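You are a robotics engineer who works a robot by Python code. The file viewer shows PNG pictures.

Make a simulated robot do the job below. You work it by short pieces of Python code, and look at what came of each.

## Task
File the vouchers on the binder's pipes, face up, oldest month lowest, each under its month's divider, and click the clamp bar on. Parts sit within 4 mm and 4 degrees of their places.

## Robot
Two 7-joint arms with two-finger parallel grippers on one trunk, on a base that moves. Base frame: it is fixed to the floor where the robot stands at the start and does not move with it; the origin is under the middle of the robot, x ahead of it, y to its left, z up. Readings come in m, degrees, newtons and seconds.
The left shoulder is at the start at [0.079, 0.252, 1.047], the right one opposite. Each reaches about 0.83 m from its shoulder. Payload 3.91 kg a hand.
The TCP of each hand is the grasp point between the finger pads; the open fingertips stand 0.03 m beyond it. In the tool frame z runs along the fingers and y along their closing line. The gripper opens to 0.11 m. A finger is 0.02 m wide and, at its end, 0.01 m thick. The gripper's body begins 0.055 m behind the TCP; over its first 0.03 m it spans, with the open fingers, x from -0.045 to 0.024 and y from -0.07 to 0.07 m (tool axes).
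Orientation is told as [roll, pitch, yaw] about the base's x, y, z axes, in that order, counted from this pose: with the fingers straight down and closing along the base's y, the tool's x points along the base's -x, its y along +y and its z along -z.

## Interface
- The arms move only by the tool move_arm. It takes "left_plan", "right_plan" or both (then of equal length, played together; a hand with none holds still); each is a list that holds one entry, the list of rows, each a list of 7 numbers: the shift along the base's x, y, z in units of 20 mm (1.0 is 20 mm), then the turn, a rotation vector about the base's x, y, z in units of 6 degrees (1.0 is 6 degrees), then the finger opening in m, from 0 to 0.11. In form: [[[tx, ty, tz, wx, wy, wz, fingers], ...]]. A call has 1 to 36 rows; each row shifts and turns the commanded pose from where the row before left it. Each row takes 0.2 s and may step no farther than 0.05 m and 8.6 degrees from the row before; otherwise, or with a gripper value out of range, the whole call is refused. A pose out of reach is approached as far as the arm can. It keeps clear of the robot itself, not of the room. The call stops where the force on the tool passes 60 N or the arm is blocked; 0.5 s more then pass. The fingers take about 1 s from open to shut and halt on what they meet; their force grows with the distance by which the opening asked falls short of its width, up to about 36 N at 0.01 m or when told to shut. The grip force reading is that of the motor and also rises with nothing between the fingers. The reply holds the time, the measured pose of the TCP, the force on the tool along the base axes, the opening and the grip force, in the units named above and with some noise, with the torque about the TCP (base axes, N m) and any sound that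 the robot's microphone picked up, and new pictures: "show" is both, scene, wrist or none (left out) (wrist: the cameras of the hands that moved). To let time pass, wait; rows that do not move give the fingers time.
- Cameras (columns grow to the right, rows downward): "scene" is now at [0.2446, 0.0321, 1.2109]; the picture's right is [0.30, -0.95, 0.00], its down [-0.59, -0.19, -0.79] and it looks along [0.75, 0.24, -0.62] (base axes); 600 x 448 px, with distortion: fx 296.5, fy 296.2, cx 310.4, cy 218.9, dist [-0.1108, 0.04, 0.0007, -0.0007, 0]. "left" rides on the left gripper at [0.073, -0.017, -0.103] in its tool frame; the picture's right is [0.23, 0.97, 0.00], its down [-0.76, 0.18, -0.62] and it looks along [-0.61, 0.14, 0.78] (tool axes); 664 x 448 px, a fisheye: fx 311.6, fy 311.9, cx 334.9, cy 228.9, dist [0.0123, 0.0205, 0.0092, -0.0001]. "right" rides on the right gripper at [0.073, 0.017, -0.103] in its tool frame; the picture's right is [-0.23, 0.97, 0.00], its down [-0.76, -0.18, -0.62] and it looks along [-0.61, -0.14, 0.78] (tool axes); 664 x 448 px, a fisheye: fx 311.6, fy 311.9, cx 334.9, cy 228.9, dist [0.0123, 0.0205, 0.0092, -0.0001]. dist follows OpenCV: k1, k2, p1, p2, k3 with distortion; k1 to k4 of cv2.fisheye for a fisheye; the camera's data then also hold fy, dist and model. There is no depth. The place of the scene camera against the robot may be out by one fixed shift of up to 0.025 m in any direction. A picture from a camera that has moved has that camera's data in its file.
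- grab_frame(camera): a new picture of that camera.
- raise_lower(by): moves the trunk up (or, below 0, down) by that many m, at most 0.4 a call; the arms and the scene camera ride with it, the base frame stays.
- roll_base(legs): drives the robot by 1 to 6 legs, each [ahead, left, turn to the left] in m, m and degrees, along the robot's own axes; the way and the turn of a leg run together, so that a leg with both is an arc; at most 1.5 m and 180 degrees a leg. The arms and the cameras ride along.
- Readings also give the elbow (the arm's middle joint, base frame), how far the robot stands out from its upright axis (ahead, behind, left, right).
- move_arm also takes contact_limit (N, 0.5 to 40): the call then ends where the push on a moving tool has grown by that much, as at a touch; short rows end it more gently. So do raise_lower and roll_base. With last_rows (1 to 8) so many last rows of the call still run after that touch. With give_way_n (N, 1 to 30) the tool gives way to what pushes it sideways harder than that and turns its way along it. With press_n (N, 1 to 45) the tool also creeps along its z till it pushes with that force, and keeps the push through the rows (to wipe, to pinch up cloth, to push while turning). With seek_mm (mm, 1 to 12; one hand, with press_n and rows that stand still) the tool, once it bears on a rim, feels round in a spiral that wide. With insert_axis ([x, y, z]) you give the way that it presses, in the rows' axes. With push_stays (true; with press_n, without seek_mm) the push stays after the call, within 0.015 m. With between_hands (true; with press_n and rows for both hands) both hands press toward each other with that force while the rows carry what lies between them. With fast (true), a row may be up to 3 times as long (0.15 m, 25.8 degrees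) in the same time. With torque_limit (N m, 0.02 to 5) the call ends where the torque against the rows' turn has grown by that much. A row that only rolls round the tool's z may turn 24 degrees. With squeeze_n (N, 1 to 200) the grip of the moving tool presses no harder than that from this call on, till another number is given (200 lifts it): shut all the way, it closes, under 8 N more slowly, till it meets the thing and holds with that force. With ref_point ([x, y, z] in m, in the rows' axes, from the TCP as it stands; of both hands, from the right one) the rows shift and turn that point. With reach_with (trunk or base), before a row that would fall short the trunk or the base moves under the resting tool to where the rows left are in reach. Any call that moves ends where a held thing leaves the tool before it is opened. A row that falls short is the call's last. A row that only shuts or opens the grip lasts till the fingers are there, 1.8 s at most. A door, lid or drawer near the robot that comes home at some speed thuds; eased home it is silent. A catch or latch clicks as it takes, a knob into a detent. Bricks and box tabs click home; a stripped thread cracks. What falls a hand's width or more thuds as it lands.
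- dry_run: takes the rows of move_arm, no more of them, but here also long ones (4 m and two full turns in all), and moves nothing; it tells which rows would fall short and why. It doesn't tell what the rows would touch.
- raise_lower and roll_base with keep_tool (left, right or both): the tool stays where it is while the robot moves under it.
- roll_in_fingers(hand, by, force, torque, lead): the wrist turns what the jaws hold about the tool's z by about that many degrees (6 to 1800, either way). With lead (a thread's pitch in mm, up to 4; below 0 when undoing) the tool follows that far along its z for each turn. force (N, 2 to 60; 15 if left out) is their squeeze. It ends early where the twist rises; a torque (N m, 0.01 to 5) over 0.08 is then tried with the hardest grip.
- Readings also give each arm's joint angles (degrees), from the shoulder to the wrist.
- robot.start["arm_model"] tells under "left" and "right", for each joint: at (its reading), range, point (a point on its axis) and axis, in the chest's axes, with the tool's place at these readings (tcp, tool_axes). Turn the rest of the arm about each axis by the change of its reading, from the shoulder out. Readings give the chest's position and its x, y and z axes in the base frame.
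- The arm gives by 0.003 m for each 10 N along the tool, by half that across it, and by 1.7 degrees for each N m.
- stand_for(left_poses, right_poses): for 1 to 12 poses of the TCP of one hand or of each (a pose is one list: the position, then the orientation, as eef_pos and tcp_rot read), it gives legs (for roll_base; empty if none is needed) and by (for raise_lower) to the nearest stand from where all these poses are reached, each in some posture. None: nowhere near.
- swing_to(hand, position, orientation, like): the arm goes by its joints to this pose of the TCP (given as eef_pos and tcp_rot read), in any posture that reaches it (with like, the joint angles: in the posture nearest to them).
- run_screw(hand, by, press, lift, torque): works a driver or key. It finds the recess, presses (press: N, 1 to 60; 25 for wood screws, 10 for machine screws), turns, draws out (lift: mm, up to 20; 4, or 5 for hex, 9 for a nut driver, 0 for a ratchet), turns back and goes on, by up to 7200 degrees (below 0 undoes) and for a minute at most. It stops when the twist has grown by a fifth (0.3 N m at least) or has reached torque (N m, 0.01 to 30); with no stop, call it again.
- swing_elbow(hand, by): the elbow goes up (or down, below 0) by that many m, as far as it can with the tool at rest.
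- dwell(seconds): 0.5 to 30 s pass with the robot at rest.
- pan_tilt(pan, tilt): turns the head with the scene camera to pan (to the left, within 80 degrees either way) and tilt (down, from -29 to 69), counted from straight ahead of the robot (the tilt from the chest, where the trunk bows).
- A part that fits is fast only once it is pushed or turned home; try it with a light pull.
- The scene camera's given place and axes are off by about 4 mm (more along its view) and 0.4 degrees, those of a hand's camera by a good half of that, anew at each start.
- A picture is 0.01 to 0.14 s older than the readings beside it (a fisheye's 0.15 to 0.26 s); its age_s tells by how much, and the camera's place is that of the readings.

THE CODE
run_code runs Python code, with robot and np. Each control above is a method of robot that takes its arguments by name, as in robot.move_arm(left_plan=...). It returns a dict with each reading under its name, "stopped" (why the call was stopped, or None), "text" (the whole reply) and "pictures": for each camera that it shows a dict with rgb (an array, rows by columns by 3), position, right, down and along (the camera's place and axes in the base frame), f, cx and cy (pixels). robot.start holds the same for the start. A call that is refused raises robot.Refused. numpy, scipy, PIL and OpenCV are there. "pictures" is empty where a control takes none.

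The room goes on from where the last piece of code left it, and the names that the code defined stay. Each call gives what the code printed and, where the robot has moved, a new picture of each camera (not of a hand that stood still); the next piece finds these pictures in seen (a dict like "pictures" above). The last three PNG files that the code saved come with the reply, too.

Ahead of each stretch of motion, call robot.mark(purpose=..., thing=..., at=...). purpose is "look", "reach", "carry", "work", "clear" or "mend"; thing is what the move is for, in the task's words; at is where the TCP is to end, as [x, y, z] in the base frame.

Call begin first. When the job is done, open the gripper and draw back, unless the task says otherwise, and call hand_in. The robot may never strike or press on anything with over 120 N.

Request:
begin()

```text
The code runs in /workdir/runs/start0.
t: 0.0
left_eef_pos: [0.2805, 0.4389, 0.9988]
left_tcp_rot: [-0.1, 0.0, -0.1]
left_contact_force: [0.1, 0.2, -0.2]
left_ft_torque: [0.02, 0.01, 0.02]
left_grip_width: 0.1098
left_grip_force: 0.1
left_joint angles: [90.6, 110.3, -34.1, 133.6, -64.6, 100.0, -149.1]
left_elbow: [0.0094, 0.569, 1.1193]
right_eef_pos: [0.402, -0.1561, 0.9753]
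right_tcp_rot: [0.1, 0.0, 0.0]
right_contact_force: [0.7, -0.2, -0.7]
right_ft_torque: [0.01, 0.0, 0.01]
right_grip_width: 0.1101
right_grip_force: 0.0
right_joint angles: [116.4, 37.0, -59.2, 123.5, -79.3, 115.2, -92.6]
right_elbow: [0.3603, -0.4306, 1.0303]
trunk travel left (down, up): [-0.309, 0.205]
robot x, y, heading: [0.0032, -0.0022, 0.3]
stands out: [0.454, 0.314, 0.646, 0.507]
chest position: [0.0633, -0.0014, 1.0586]
chest axes: [[0.8376, 0.0, -0.5463], [0.0, 1.0, 0.0], [0.5463, 0.0, 0.8376]]
head pan, tilt: [17.5, 38.2]
at 0 s; pictures: scene, right, left
```

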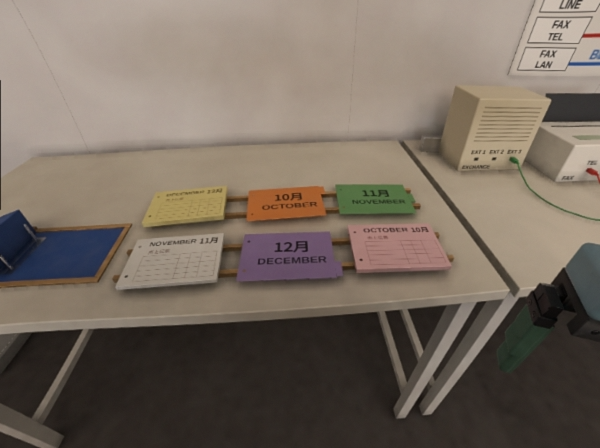

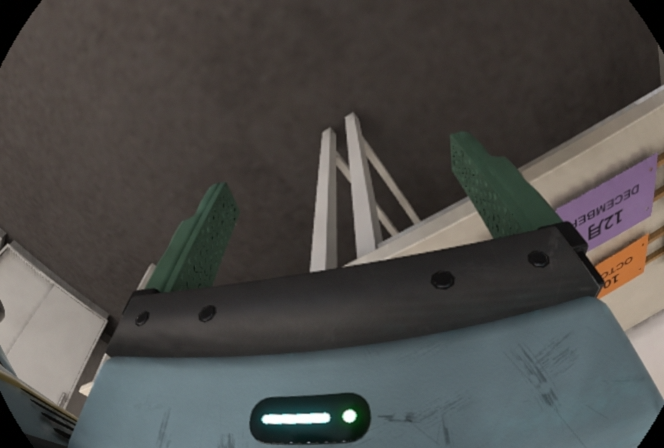

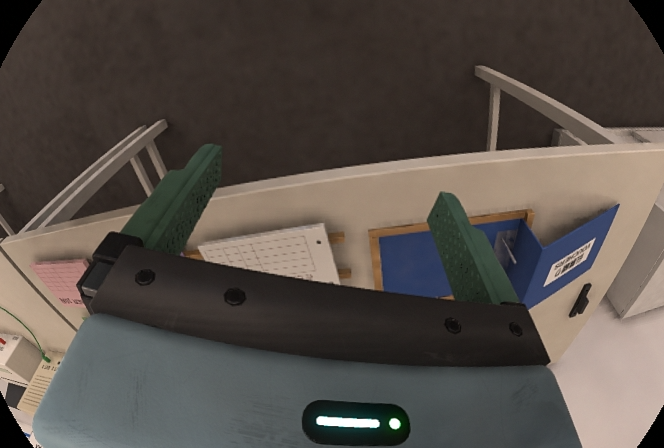

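```python
import numpy as np, cv2
from PIL import Image
print(robot.start.keys())
print(robot.start['arm_model'])
for k,v in robot.start['pictures'].items():
    print(k,{a:b for a,b in v.items() if a!='rgb'})
S0=robot.start['pictures']
robot.mark(purpose="look",thing="binder and clamp bar",at=[0.2805,0.4389,0.9988])
r=robot.pan_tilt(pan=55,tilt=42)
print(r['text'])
S1=r['pictures']['scene']
def save(p,name,box=None,s=3):
    im=Image.fromarray(p['rgb'] if isinstance(p,dict) else p)
    if box: im=im.crop(box)
    im=im.resize((int(im.width*s),int(im.height*s)),Image.BICUBIC); im.save(name)
save(S1,'a.png',s=2)
```

```text
dict_keys(['stopped', 'text', 't', 'left_eef_pos', 'left_tcp_rot', 'left_contact_force', 'left_ft_torque', 'left_grip_width', 'left_grip_force', 'left_joint angles', 'left_elbow', 'right_eef_pos', 'right_tcp_rot', 'right_contact_force', 'right_ft_torque', 'right_grip_width', 'right_grip_force', 'right_joint angles', 'right_elbow', 'trunk travel left (down, up)', 'robot x, y, heading', 'stands out', 'chest position', 'chest axes', 'head pan, tilt', 'pictures', 'arm_model'])
{'left': {'at': [90.63, 110.34, -34.06, 133.62, -64.61, 99.97, -149.1], 'range': [[-66.0, 170.0], [-23.0, 147.0], [-147.0, 147.0], [2.0, 144.0], [-164.0, 164.0], [-115.0, 115.0], [-172.0, 172.0]], 'point': [[0.02, 0.182, 0.0], [0.02, 0.252, 0.0], [-0.0147, 0.3456, -0.0004], [-0.0802, 0.5699, 0.0238], [-0.0168, 0.5446, 0.1006], [0.1114, 0.4389, 0.2273], [0.1414, 0.4389, 0.1812]], 'axis': [[0.0, -1.0, 0.0], [-0.011, 0.0, 0.9999], [0.3475, -0.9377, 0.0038], [0.7829, 0.2879, -0.5515], [-0.6133, 0.5059, -0.6065], [0.43, 0.858, 0.2808], [-0.5464, -0.0003, 0.8375]], 'slides': [False, False, False, False, False, False, False], 'tcp': [0.2152, 0.4389, 0.0681], 'tool_axes': [[-0.8375, 0.0, -0.5464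], [-0.0002, 1.0, 0.0002], [0.5464, 0.0003, -0.8375]]}, 'right': {'at': [116.35, 36.97, -59.21, 123.47, -79.31, 115.16, -92.59], 'range': [[-66.0, 170.0], [-23.0, 147.0], [-147.0, 147.0], [2.0, 144.0], [-164.0, 164.0], [-115.0, 115.0], [-172.0, 172.0]], 'point': [[0.02, -0.182, 0.0], [0.02, -0.252, 0.0], [0.0915, -0.312, 0.0354], [0.2653, -0.4316, 0.1387], [0.2677, -0.3464, 0.1961], [0.2263, -0.1575, 0.2751], [0.2563, -0.1575, 0.2291]], 'axis': [[0.0, -1.0, 0.0], [0.4439, 0.0, -0.8961], [0.7159, -0.6014, 0.3546], [-0.6572, -0.409, 0.6331], [-0.1982, 0.9042, 0.3784], [-0.8365, 0.0452, -0.546], [0.5466, 0.0, -0.8374]], 'slides': [False, False, False, False, False, False, False], 'tcp': [0.3301, -0.1575, 0.116], 'tool_axes': [[-0.8374, -0.0001, -0.5466], [-0.0001, 1.0, -0.0001], [0.5466, 0.0, -0.8374]]}}
scene {'position': array([0.2446, 0.0321, 1.2109]), 'right': array([ 0.3007, -0.9537,  0.    ]), 'down': array([-0.5901, -0.1861, -0.7856]), 'along': array([ 0.7493,  0.2363, -0.6187]), 'f': 296.5, 'cx': 310.4, 'cy': 218.9, 'fy': 296.2, 'dist': array([-0.1108,  0.04  ,  0.0007, -0.0007,  0.    ]), 'model': 'radial', 'age_s': 0.054}
right {'position': array([ 0.3294, -0.1393,  1.0782]), 'right': array([2.272e-01, 9.739e-01, 6.000e-04]), 'down': array([ 0.7616, -0.1781,  0.623 ]), 'along': array([ 0.6069, -0.1411, -0.7823]), 'f': 311.6, 'cx': 334.9, 'cy': 228.9, 'fy': 311.9, 'dist': array([ 0.0123,  0.0205,  0.0092, -0.0001]), 'model': 'fisheye', 'age_s': 0.154}
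left {'position': array([0.2066, 0.4212, 1.1012]), 'right': array([-2.263e-01,  9.740e-01,  9.000e-04]), 'down': array([0.7615, 0.1763, 0.6237]), 'along': array([ 0.6073,  0.1418, -0.7817]), 'f': 311.6, 'cx': 334.9, 'cy': 228.9, 'fy': 311.9, 'dist': array([ 0.0123,  0.0205,  0.0092, -0.0001]), 'model': 'fisheye', 'age_s': 0.192}
t: 1.4
left_eef_pos: [0.2805, 0.4389, 0.9988]
left_tcp_rot: [-0.1, 0.0, -0.1]
left_contact_force: [-0.1, -0.4, -0.8]
left_ft_torque: [0.0, 0.0, -0.02]
left_grip_width: 0.1098
left_grip_force: 0.0
left_joint angles: [90.6, 110.3, -34.1, 133.6, -64.6, 100.0, -149.1]
left_elbow: [0.0094, 0.569, 1.1193]
right_eef_pos: [0.402, -0.1561, 0.9753]
right_tcp_rot: [0.1, 0.0, 0.0]
right_contact_force: [0.4, 0.3, -0.8]
right_ft_torque: [-0.01, 0.0, 0.02]
right_grip_width: 0.1101
right_grip_force: 0.1
right_joint angles: [116.3, 37.0, -59.2, 123.5, -79.3, 115.2, -92.6]
right_elbow: [0.3603, -0.4306, 1.0303]
trunk travel left (down, up): [-0.309, 0.205]
robot x, y, heading: [0.0032, -0.0022, 0.3]
stands out: [0.454, 0.314, 0.646, 0.507]
chest position: [0.0633, -0.0014, 1.0586]
chest axes: [[0.8376, 0.0, -0.5463], [0.0, 1.0, 0.0], [0.5463, 0.0, 0.8376]]
head pan, tilt: [55.0, 42.0]
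at 1 s; pictures: scene, a.png
```

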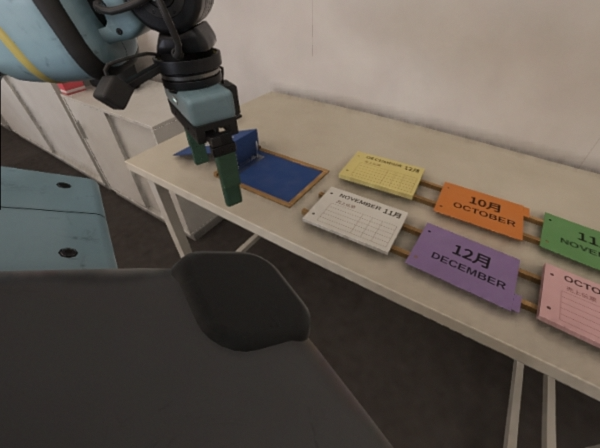

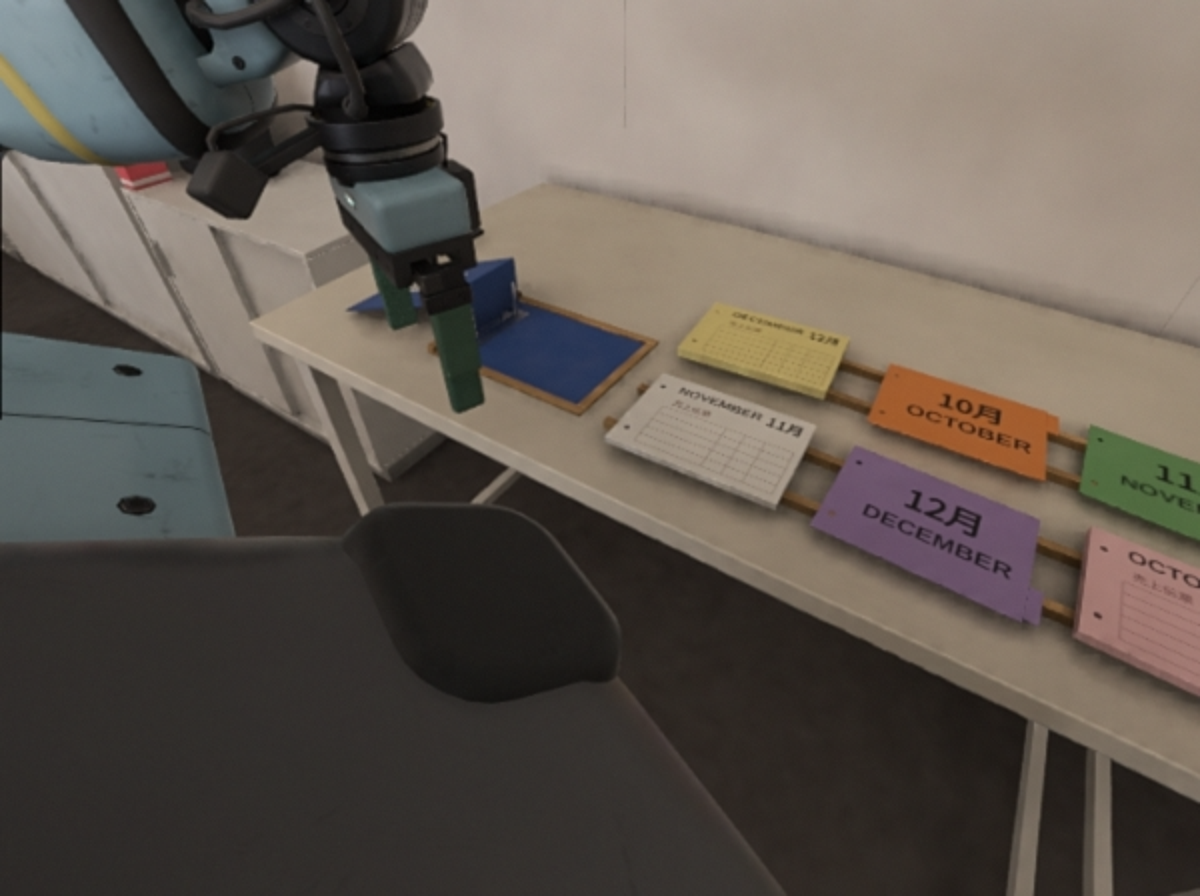

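```python
save(S0['left'],'a.png',(330,130,664,380),4)
save(S0['scene'],'b.png',(0,150,480,330),3)
save(S1,'c.png',(160,100,360,230),6)
```

```text
at 1 s; pictures: a.png, b.png, c.png
```

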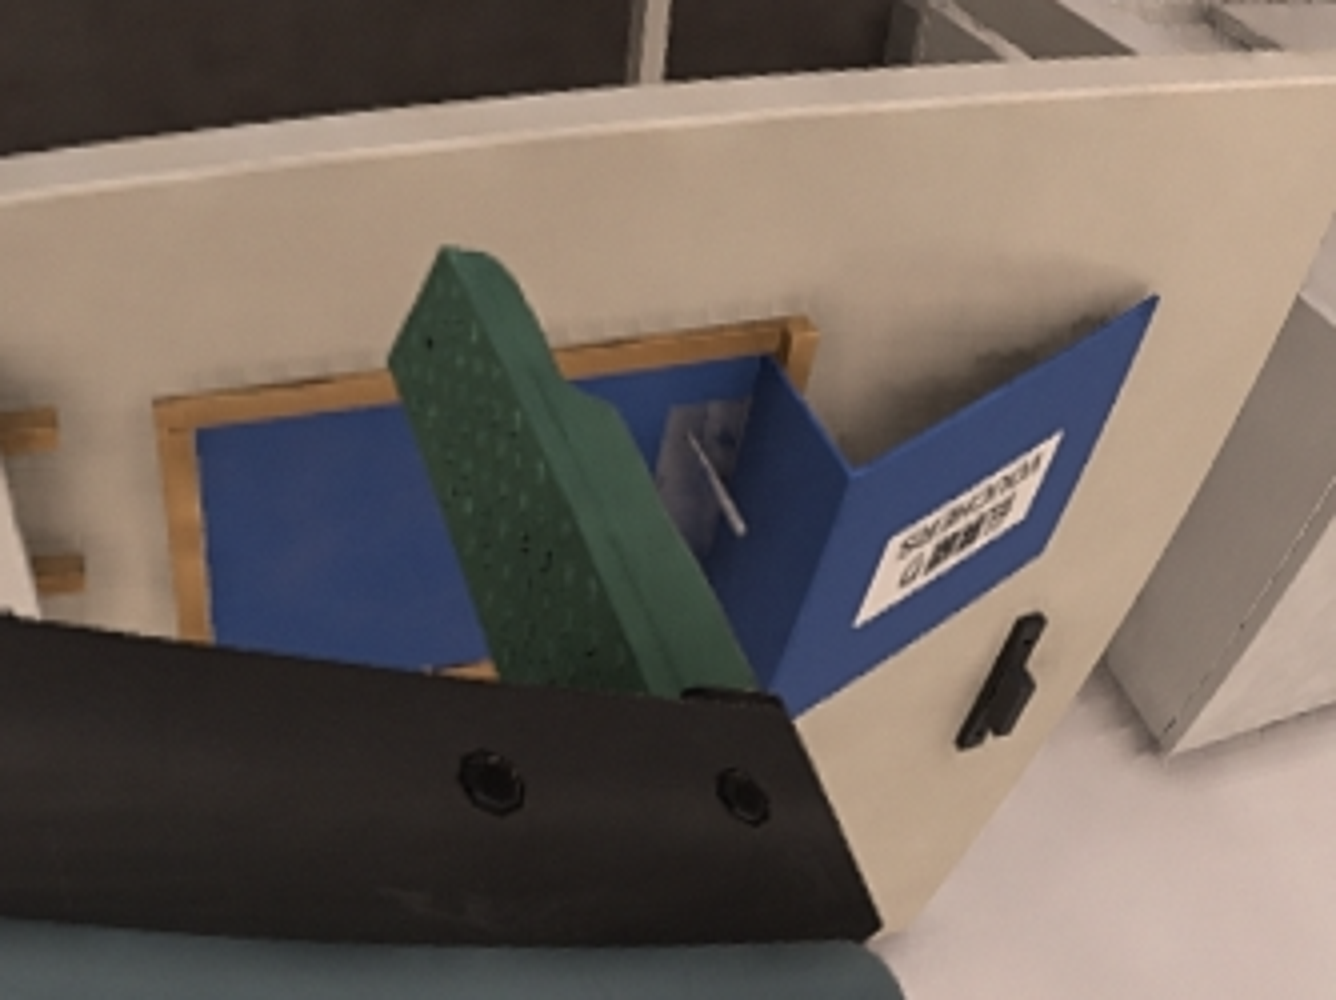

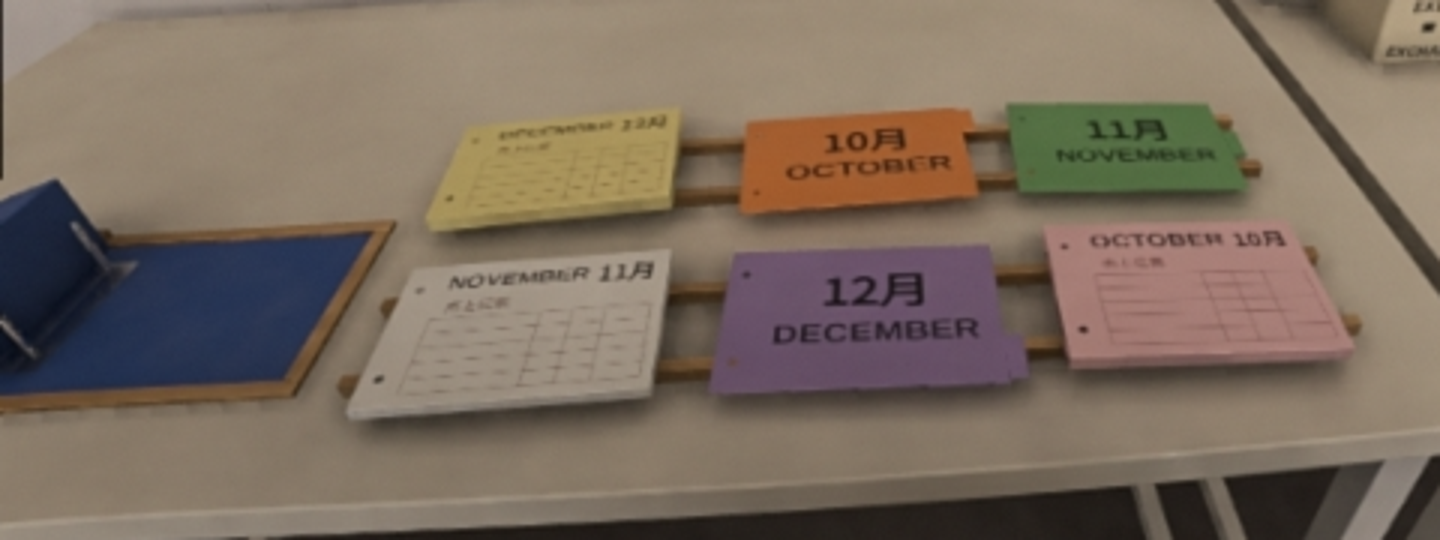

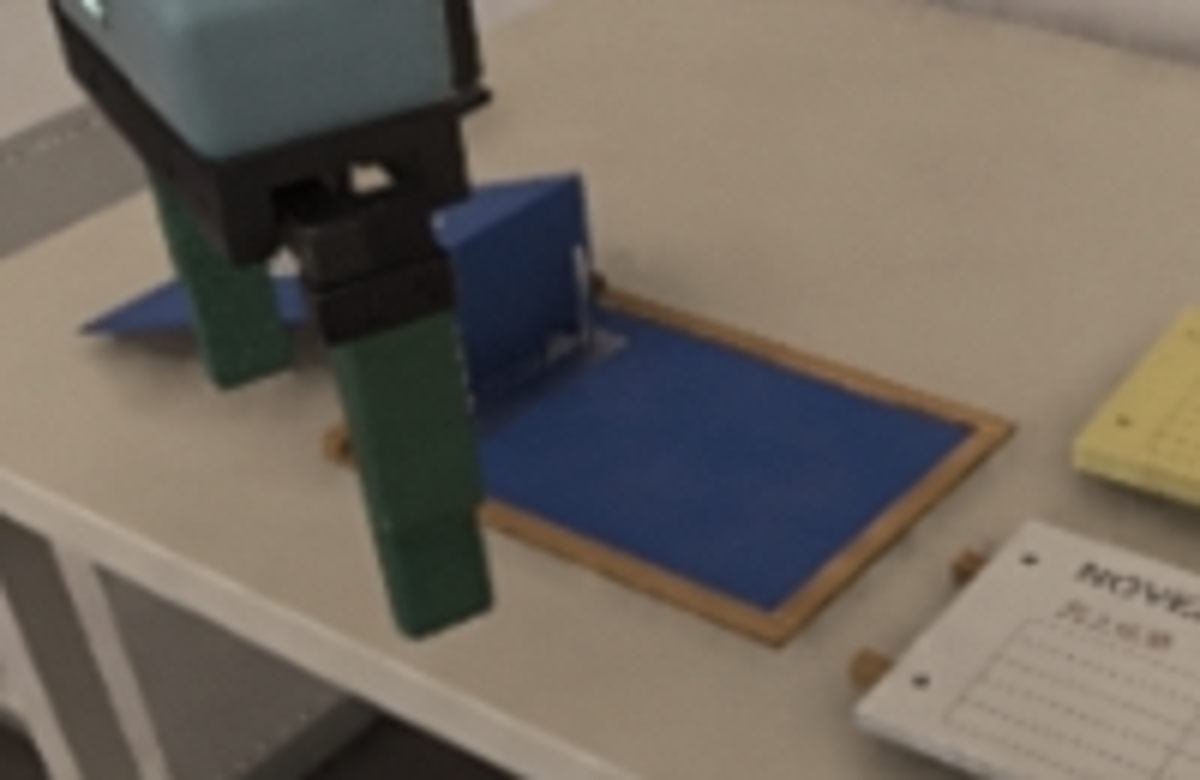

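```python
from scipy.spatial.transform import Rotation as Rot
from scipy.optimize import least_squares
def KK(p): return np.array([[p['f'],0,p['cx']],[0,p['fy'],p['cy']],[0,0,1.]])
def RR(p):
    M=np.array([p['right'],p['down'],p['along']]).T
    u,s,vt=np.linalg.svd(M); return u@vt
def rays(p,uv):
    uv=np.array(uv,float).reshape(-1,1,2)
    if p['model']=='fisheye':
        x=(uv[:,0,0]-p['cx'])/p['f']; y=(uv[:,0,1]-p['cy'])/p['fy']
        td=np.hypot(x,y); k=p['dist']; t=td.copy()
        for i in range(20):
            f=t*(1+k[0]*t**2+k[1]*t**4+k[2]*t**6+k[3]*t**8)-td
            t-=f/(1+3*k[0]*t**2+5*k[1]*t**4+7*k[2]*t**6+9*k[3]*t**8)
        s=np.sin(t)/np.maximum(td,1e-9)
        d=np.stack([x*s,y*s,np.cos(t)],1)
    else:
        n=cv2.undistortPointsIter(uv,KK(p),np.array(p['dist']),None,None,(3,50,1e-9))[:,0]
        d=np.c_[n,np.ones(len(n))]; d/=np.linalg.norm(d,axis=1)[:,None]
    return d@RR(p).T
def proj(p,X):
    X=np.array(X,float).reshape(-1,3); c=(X-p['position'])@RR(p)
    if p['model']=='fisheye':
        r=np.hypot(c[:,0],c[:,1]); t=np.arctan2(r,c[:,2]); k=p['dist']
        td=t*(1+k[0]*t**2+k[1]*t**4+k[2]*t**6+k[3]*t**8); s=td/np.maximum(r,1e-12)
        x=c[:,0]*s;y=c[:,1]*s
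    else:
        a=c[:,0]/c[:,2];b=c[:,1]/c[:,2];r2=a*a+b*b;k1,k2,p1,p2,k3=p['dist']
        m=1+k1*r2+k2*r2**2+k3*r2**3
        x=a*m+2*p1*a*b+p2*(r2+2*a*a); y=b*m+p1*(r2+2*b*b)+2*p2*a*b
    return np.stack([x*p['f']+p['cx'],y*p['fy']+p['cy']],1)
def onz(p,uv,z):
    d=rays(p,uv); t=(z-p['position'][2])/d[:,2]; return p['position']+d*t[:,None]
def tri(obs):
    A=np.zeros((3,3));b=np.zeros(3)
    for p,uv in obs:
        d=rays(p,uv)[0];M=np.eye(3)-np.outer(d,d);A+=M;b+=M@p['position']
    X=np.linalg.solve(A,b)
    return X,[np.round(proj(p,X)[0]-uv,1) for p,uv in obs]
def ortho(p,x0,x1,y0,y1,z,res=0.0005):
    # rows: x from x1 (top) to x0 ; cols: y from y1 (left) to y0
    xs=np.arange(x1,x0,-res);ys=np.arange(y1,y0,-res)
    X,Y=np.meshgrid(xs,ys,indexing='ij')
    uv=proj(p,np.stack([X.ravel(),Y.ravel(),np.full(X.size,z)],1)).reshape(X.shape+(2,)).astype(np.float32)
    return cv2.remap(p['rgb'],uv[...,0],uv[...,1],cv2.INTER_CUBIC)
np.set_printoptions(precision=4,suppress=True,linewidth=160)
def un(box,s,u,v): return (box[0]+(u+.5)/s-.5, box[1]+(v+.5)/s-.5)
L=S0['left'];A=S0['scene']
bl=(330,130);bs=(0,150);b1=(160,100)
print(S1['position'])
print('frame corner',tri([(L,un(bl,4,152,400)),(A,un(bs,3,297,395)),(S1,un(b1,6,778,640))]))
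print('nov hole',tri([(L,(318.5,242)),(A,un(bs,3,378,379)),(S1,un(b1,6,921,681))]))
print('nov corner',tri([(L,(325,223.5)),(A,un(bs,3,347,408)),(S1,un(b1,6,856,708))]))
print('pipe top',tri([(L,un(bl,4,742,530)),(A,un(bs,3,2,318))]))
print('pipe base',tri([(L,un(bl,4,692,433)),(A,un(bs,3,36,357))]))
save(L,'a.png',(0,180,360,330),4)
save(S0['right'],'b.png',(500,100,664,340),4)
```

```text
[0.2019 0.0845 1.2039]
frame corner (array([0.4523, 0.5236, 0.7834]), [array([0.3, 4.5]), array([-1.3,  1.5]), array([0. , 1.7])])
nov hole (array([0.4714, 0.4614, 0.8009]), [array([0.1, 3.6]), array([-0.1,  1.6]), array([-0.5,  0.7])])
nov corner (array([0.4461, 0.4646, 0.7979]), [array([0.1, 6.1]), array([-0.6,  2.8]), array([-0.6,  1.1])])
pipe top (array([0.4282, 0.7423, 0.8141]), [array([-0.3, -1.4]), array([-0.1, -1.1])])
pipe base (array([0.4206, 0.7308, 0.7793]), [array([0.2, 2.2]), array([-0.2,  1.7])])
at 1 s; pictures: a.png, b.png
```

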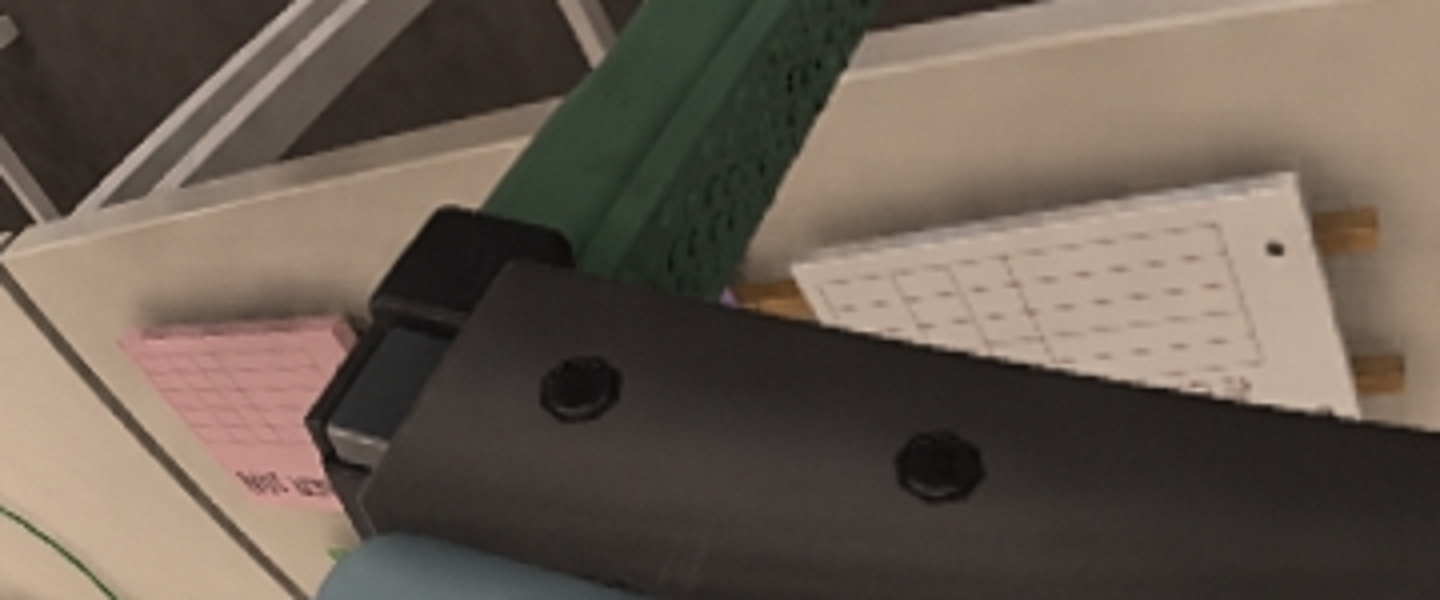

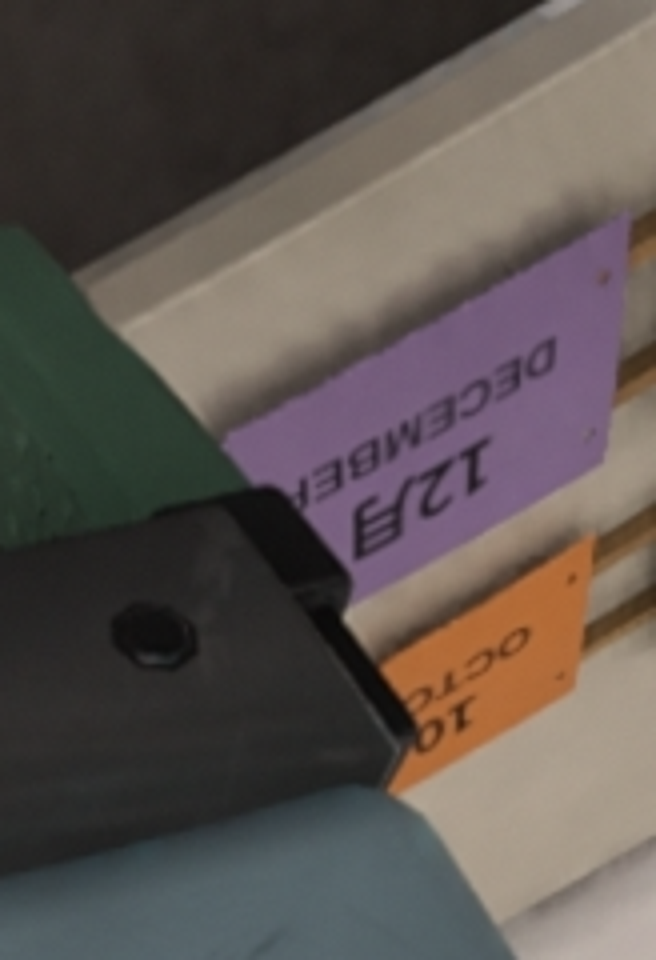

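```python
Rr=S0['right'];br=(500,100);bl2=(0,180)
save(S1,'a.png',(290,140,600,350),5)
save(A,'b.png',(100,170,300,300),7)
save(A,'c.png',(290,170,600,400),5)
for nm,o in {'ph0':[(Rr,un(br,4,604,277)),(A,un(bs,3,733,362))],'ph1':[(Rr,un(br,4,591,434)),(A,un(bs,3,746,274))],'oh0':[(Rr,un(br,4,572,579)),(A,un(bs,3,757,192))],
 'pinkNR':[(L,un(bl2,4,120,343)),(A,un(bs,3,1355,347))],'novNR':[(L,un(bl2,4,791,270)),(A,un(bs,3,654,387))]}.items(): print(nm,tri(o))
```

```text
ph0 (array([0.5439, 0.2529, 0.8081]), [array([0.9, 5. ]), array([-1.1,  3.7])])
ph1 (array([0.6157, 0.2806, 0.8089]), [array([0.6, 4.6]), array([-1.1,  3.4])])
oh0 (array([0.6992, 0.3139, 0.8091]), [array([0.4, 4.1]), array([-1.1,  3. ])])
pinkNR (array([ 0.6803, -0.1111,  0.8001]), [array([0.1, 2.1]), array([0.2, 2.3])])
novNR (array([0.5235, 0.2957, 0.7969]), [array([0.2, 2.6]), array([-0.1,  2.1])])
at 1 s; pictures: a.png, b.png, c.png
```

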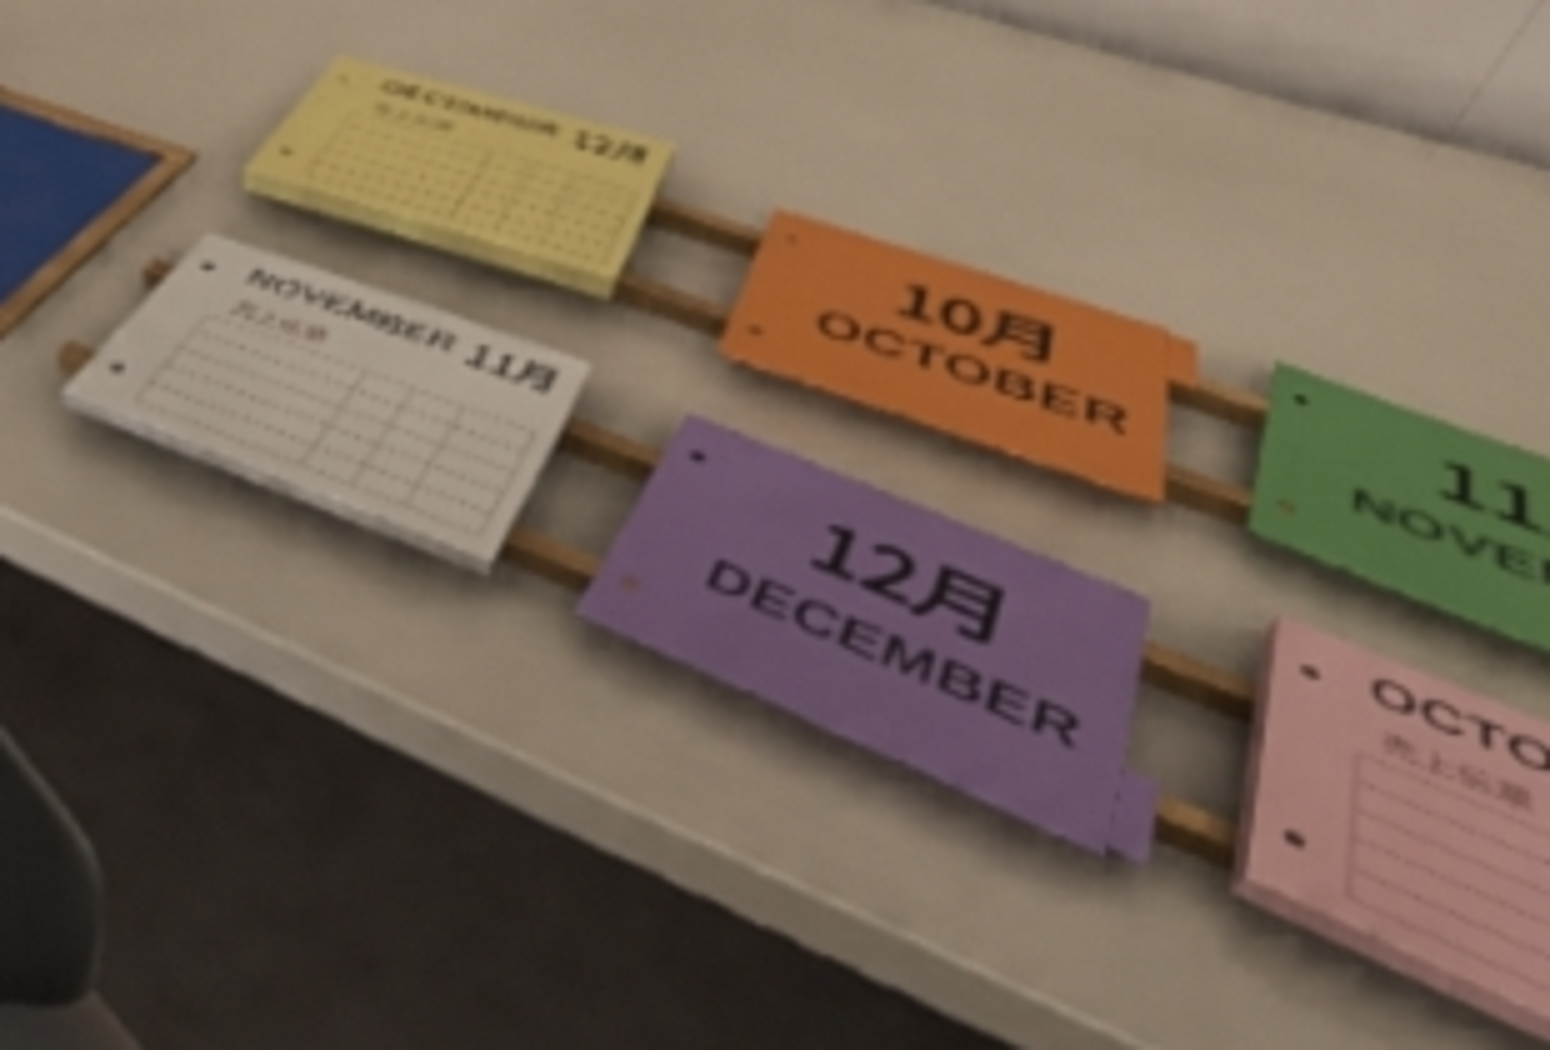

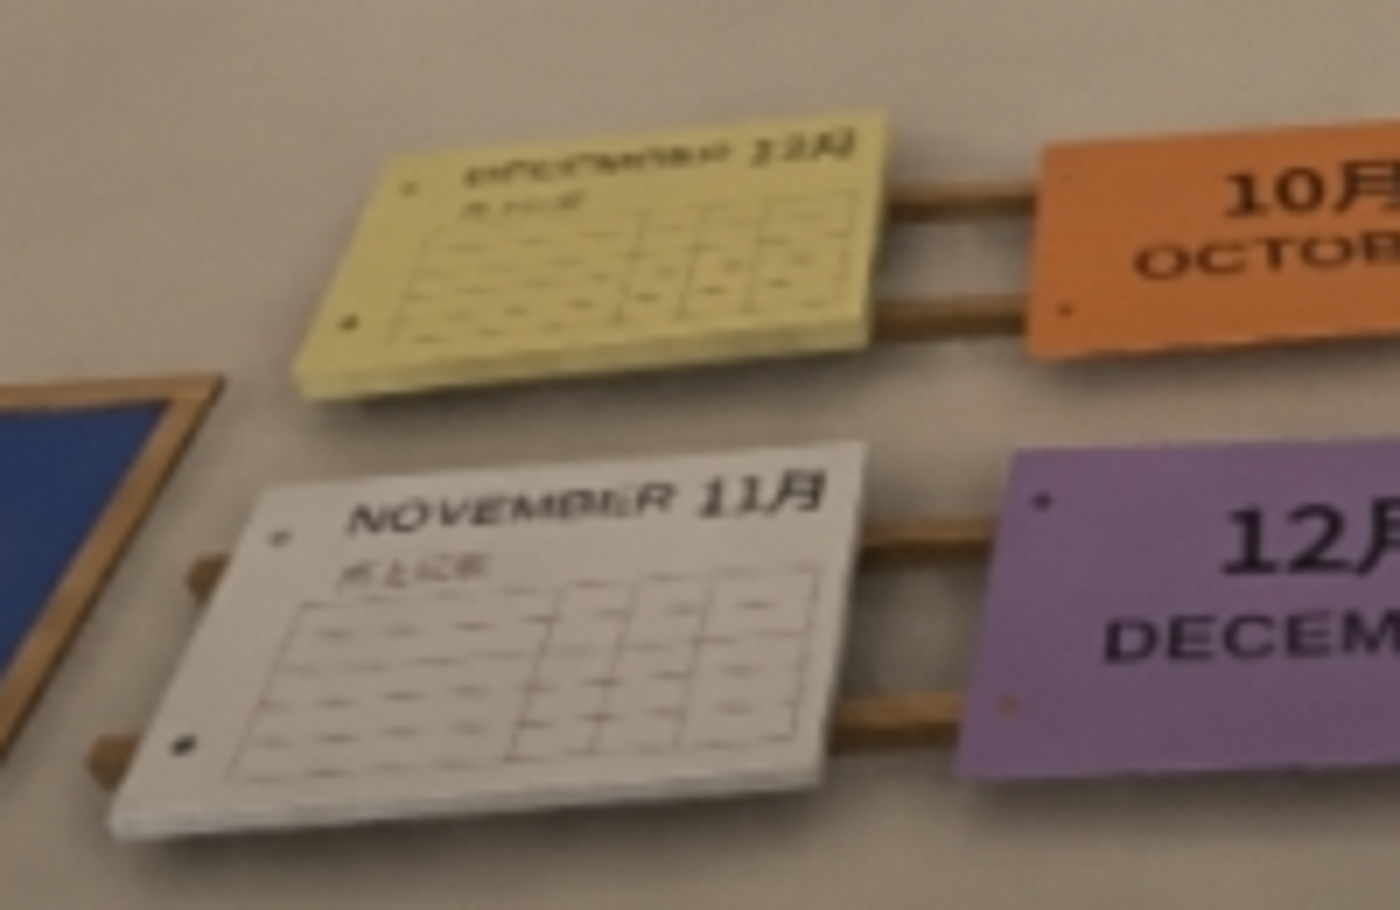

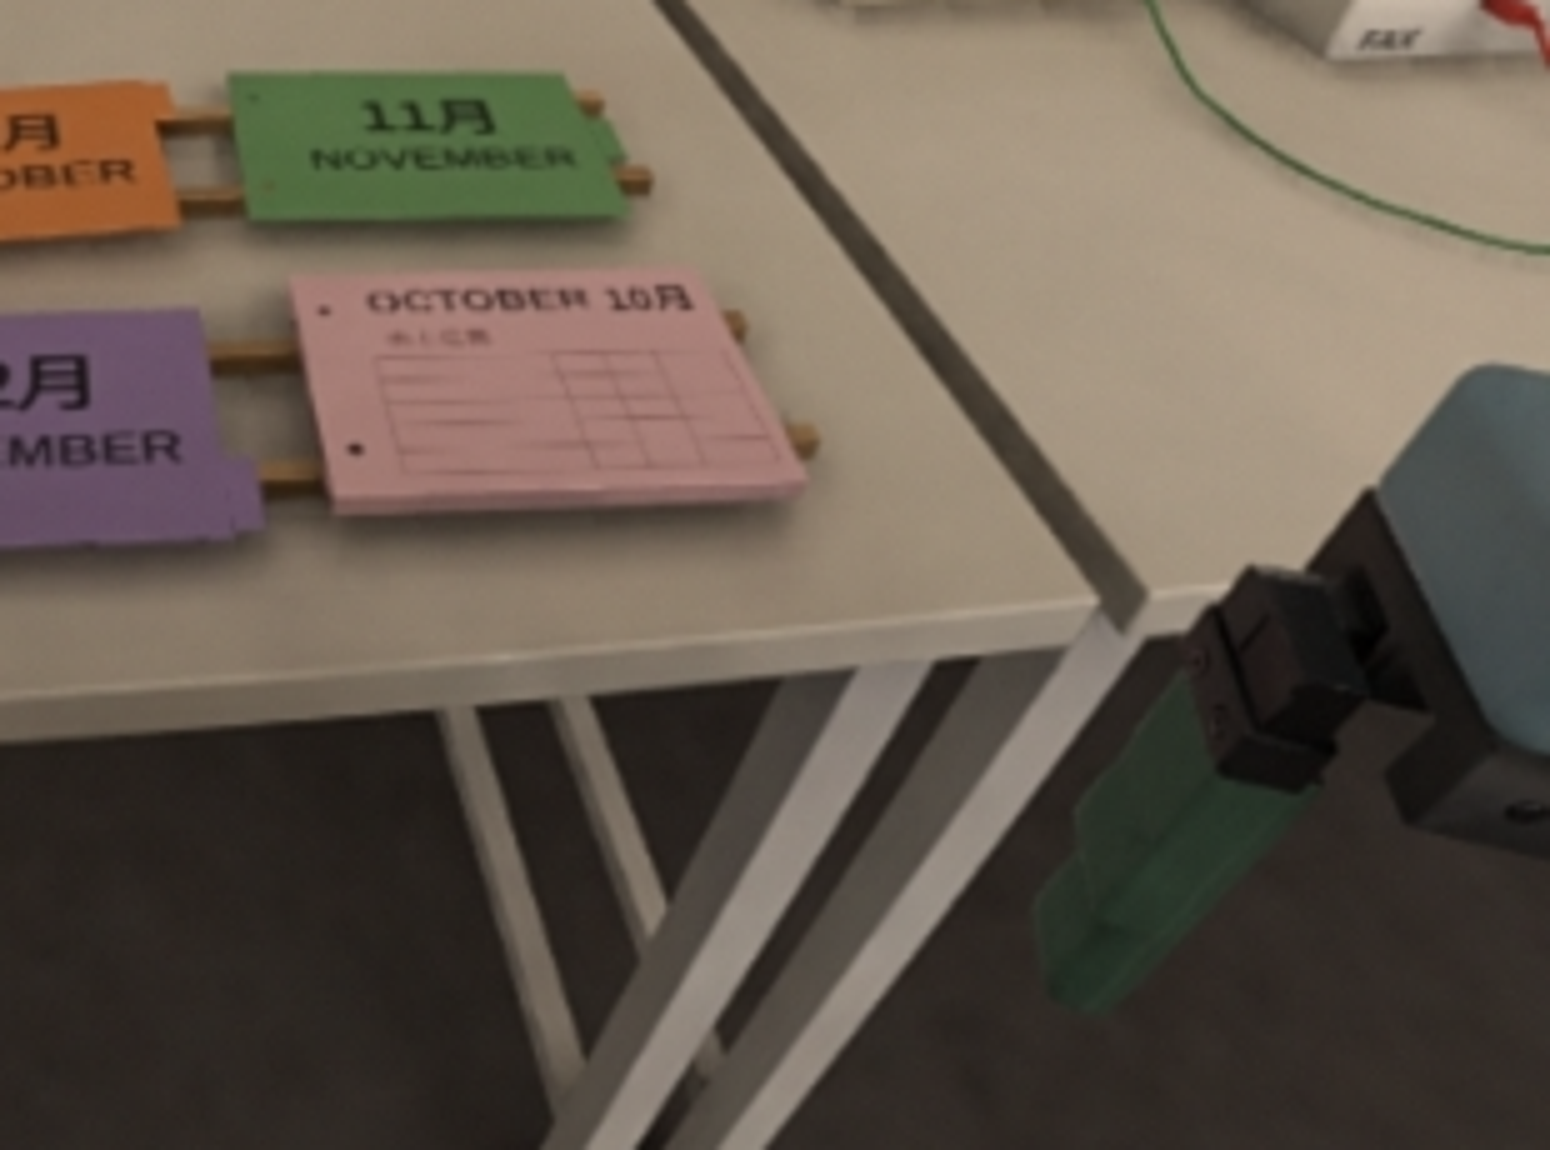

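```python
a=lambda u,v:un((290,140),5,u,v); b=lambda u,v:un((100,170),7,u,v); c=lambda u,v:un((290,170),5,u,v)
l2=lambda u,v:un(bl2,4,u,v); l1=lambda u,v:un(bl,4,u,v); rr=lambda u,v:un(br,4,u,v); s1=lambda u,v:un(b1,6,u,v); s0=lambda u,v:un(bs,3,u,v)
P={'A':A,'S1':S1,'L':L,'R':Rr}; kind={'A':'s','S1':'s','L':'l','R':'r'}
obs={
'frameNR':{'L':l1(152,400),'A':s0(297,392),'S1':s1(778,638)},
'frameFR':{'A':b(224,374),'S1':s1(1016,426)},
'novh0':{'L':l2(1274,249),'A':b(183,745),'S1':a(117,367)},
'novh1':{'A':b(280,538),'S1':a(208,266)},
'novNL':{'L':l2(1296,183),'A':b(110,820),'S1':a(63,391)},
'novNR':{'L':l2(791,270),'A':b(823,763),'S1':a(490,555)},
'novFR':{'A':b(866,441),'S1':a(591,360)},
'novFL':{'A':b(262,490),'S1':a(210,233)},
'ph0':{'R':rr(604,277),'A':b(1009,705),'S1':a(629,582)},
'ph1':{'R':rr(591,434),'A':b(1042,500),'S1':a(697,457)},
'pNL':{'R':rr(630,210),'A':b(955,776),'S1':a(576,611)},
'pFL':{'R':rr(606,461),'A':b(1013,451),'S1':a(688,414)},
'oh0':{'R':rr(572,579),'A':b(1064,310),'S1':a(756,330)},
'oh1':{'R':rr(560,677),'S1':a(792,238)},
'oNL':{'R':rr(598,533),'A':b(1026,357),'S1':a(719,350)},
'oFL':{'R':rr(576,690),'A':b(1043,144),'S1':a(778,209)},
'pinkNR':{'L':l2(120,343),'A':c(809,478)},
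'pinkNL':{'L':l2(332,335),'A':c(335,497),'S1':a(1243,872)},
'pinkh0':{'A':c(355,449),'S1':a(1295,839)},
'pinkh1':{'A':c(324,311),'S1':a(1309,672)},
'tabNR':{'L':l2(3,262),'A':c(1099,600)},
}
fixed=[('S1',s1(415,638),[.2705,.4389-.065,.9688]),('S1',s1(492,608),[.2905,.4389-.065,.9688]),('S1',s1(222,390),[.2705,.4389+.055,.9688]),('S1',s1(290,365),[.2905,.4389+.055,.9688]),
 ('A',c(1100,1015),[.392,-.1561+.055,.9453])]
def adj(p,dp,dw,dloc=(0,0,0)):
    q=dict(p);R=RR(p);q['position']=p['position']+dp+R@np.array(dloc);R=R@Rot.from_rotvec(dw).as_matrix()
    q['right'],q['down'],q['along']=R.T;return q
names=list(obs)
def cams(x): return {k:(adj(P[k],x[0:3],x[3:6],x[18:21]) if kind[k]=='s' else adj(P[k],0,x[6:9],x[9:12]) if kind[k]=='l' else adj(P[k],0,x[12:15],x[15:18])) for k in P}
def res(x):
    C=cams(x);X=x[21:].reshape(-1,3);e=[]
    for n,Xi in zip(names,X):
        for k,uv in obs[n].items(): e+=list((proj(C[k],Xi)[0]-uv)/0.5)
    for k,uv,Xi in fixed: e+=list((proj(C[k],Xi)[0]-uv)/1.0)
    e+=list(x[0:3]/.015)+list(x[3:6]/.005)+list(x[6:9]/.003)+list(x[9:12]/.0015)+list(x[12:15]/.003)+list(x[15:18]/.0015)+list(x[18:21]/.003)
    return np.array(e)
x0=np.r_[np.zeros(21),np.concatenate([tri([(P[k],uv) for k,uv in obs[n].items()])[0] for n in names])]
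sol=least_squares(res,x0);x=sol.x
print(x[:21].reshape(-1,3),sol.cost)
XX=dict(zip(names,x[21:].reshape(-1,3)))
for n in names: print(n,XX[n])
d=lambda a,b:np.linalg.norm(XX[a]-XX[b])
print(d('ph0','ph1'),d('pNL','pFL'),d('novNL','novNR'),d('novNL','novFL'),d('oNL','oFL'),d('novh0','novh1'))
C=cams(x)
Image.fromarray(ortho(C['A'],.3,1.0,-.25,.9,XX['pNL'][2],.0008)).save('a.png')
Image.fromarray(ortho(C['L'],.1,1.0,-.25,1.3,XX['frameNR'][2],.001)).save('b.png')
```

```text
[[-0.0078  0.0055 -0.0043]
 [-0.0014  0.0015  0.0004]
 [ 0.0009  0.0002  0.0025]
 [ 0.0002 -0.0007 -0.    ]
 [-0.0008  0.0007  0.0017]
 [ 0.0006  0.0012 -0.0001]
 [ 0.0009  0.0017 -0.002 ]] 12.799469760143381
frameNR [0.4429 0.5206 0.7859]
frameFR [0.6013 0.5855 0.7871]
novh0 [0.4608 0.459  0.8036]
novh1 [0.5272 0.4836 0.8101]
novNL [0.4356 0.4609 0.8014]
novNR [0.5124 0.2977 0.8004]
novFR [0.6196 0.3457 0.8074]
novFL [0.5336 0.4911 0.8208]
ph0 [0.5435 0.2596 0.8013]
ph1 [0.6151 0.2858 0.8031]
pNL [0.5176 0.2617 0.8014]
pFL [0.6319 0.3037 0.8033]
oh0 [0.7007 0.3209 0.8025]
oh1 [0.7722 0.3527 0.8032]
oNL [0.6727 0.3203 0.8046]
oFL [0.785  0.3705 0.8048]
pinkNR [ 0.6712 -0.1071  0.7988]
pinkNL [0.6095 0.0648 0.8016]
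pinkh0 [0.6199 0.0609 0.8162]
pinkh1 [0.6985 0.087  0.8111]
tabNR [ 0.6644 -0.2214  0.775 ]
0.07631718213097288 0.1217635948110646 0.1803670157642172 0.10440810604676888 0.12297522266801786 0.07111519806953846
at 1 s; pictures: a.png, b.png
```

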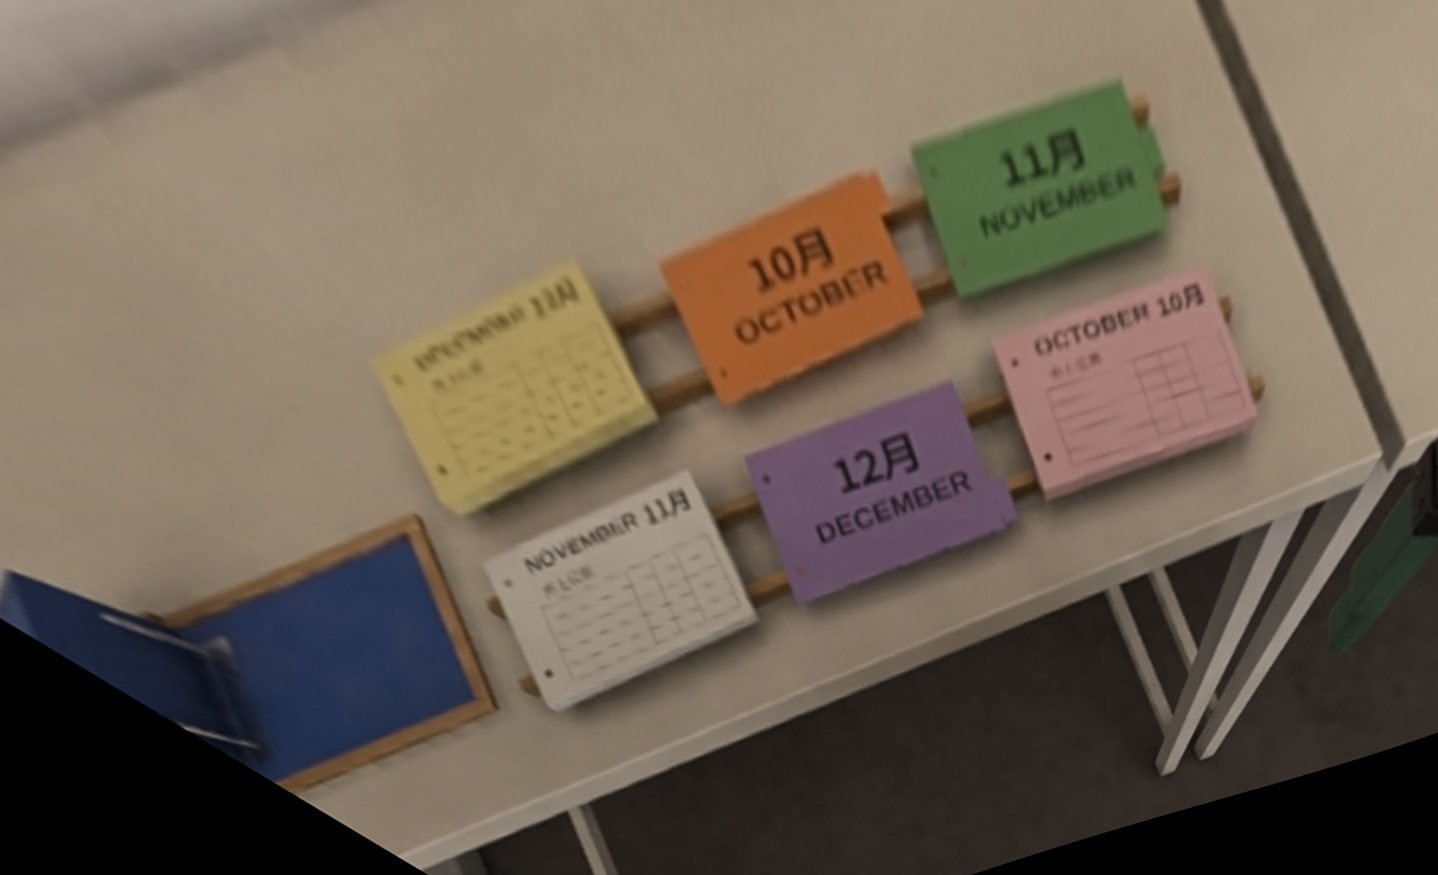

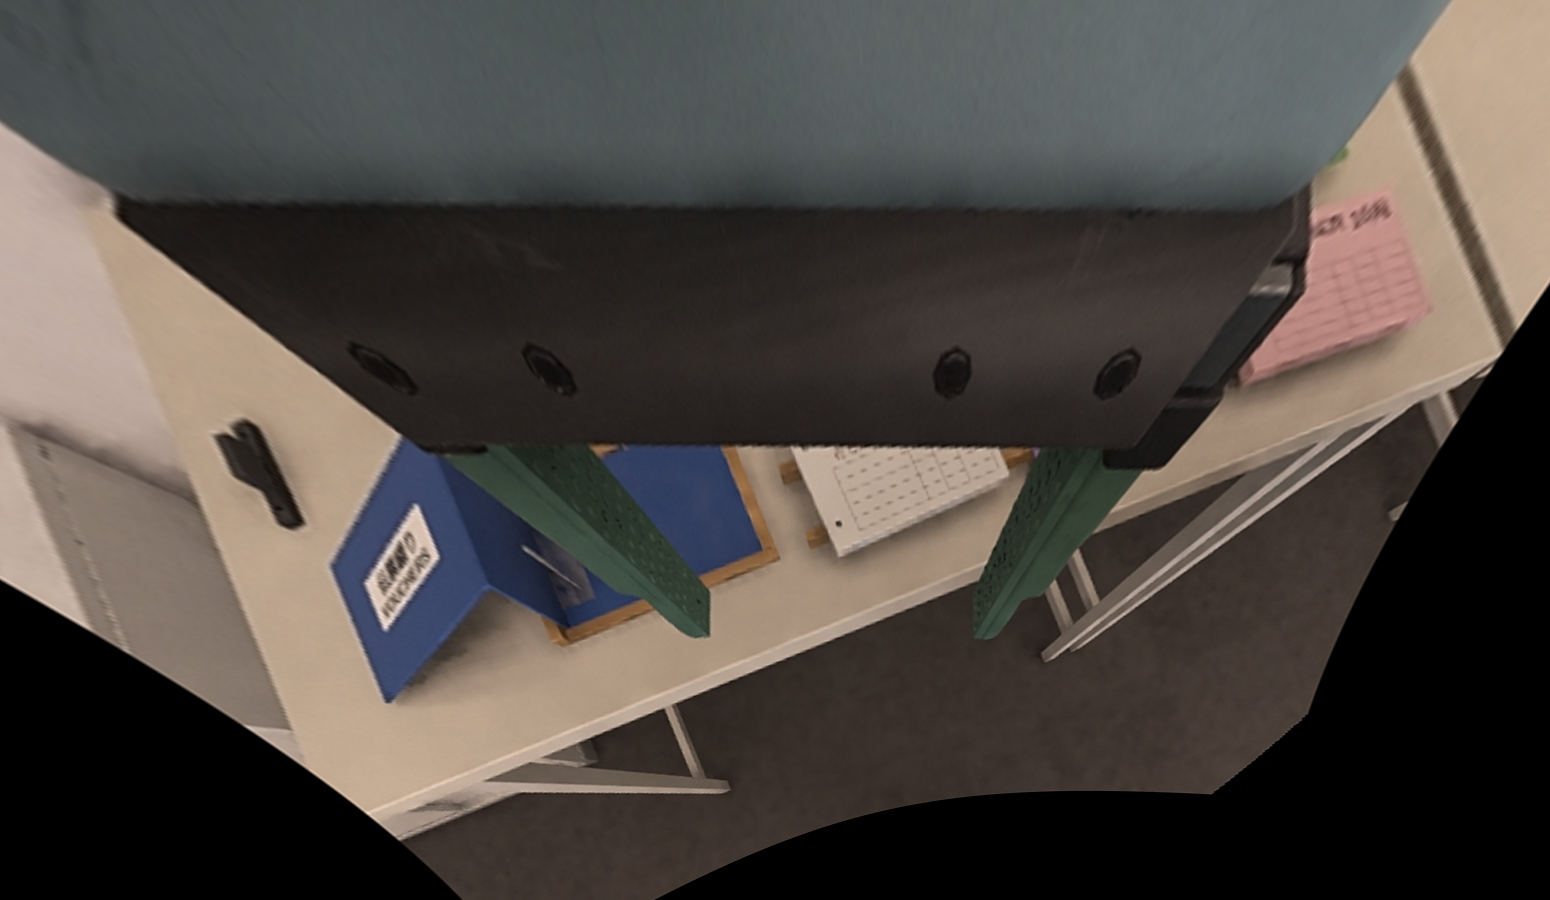

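```python
robot.mark(purpose="look",thing="room between base and table",at=[0.2805,0.4389,0.9988])
r=robot.pan_tilt(pan=5,tilt=66)
S2=r['pictures']['scene'];print(S2['position'],S2['along'])
save(S2,'a.png',s=2)
import inspect
print([m for m in dir(robot) if not m.startswith('_')])
```

```text
[0.2127 0.0063 1.1672] [ 0.4061  0.0361 -0.9131]
['Refused', 'start']
at 3 s; pictures: scene, a.png
```

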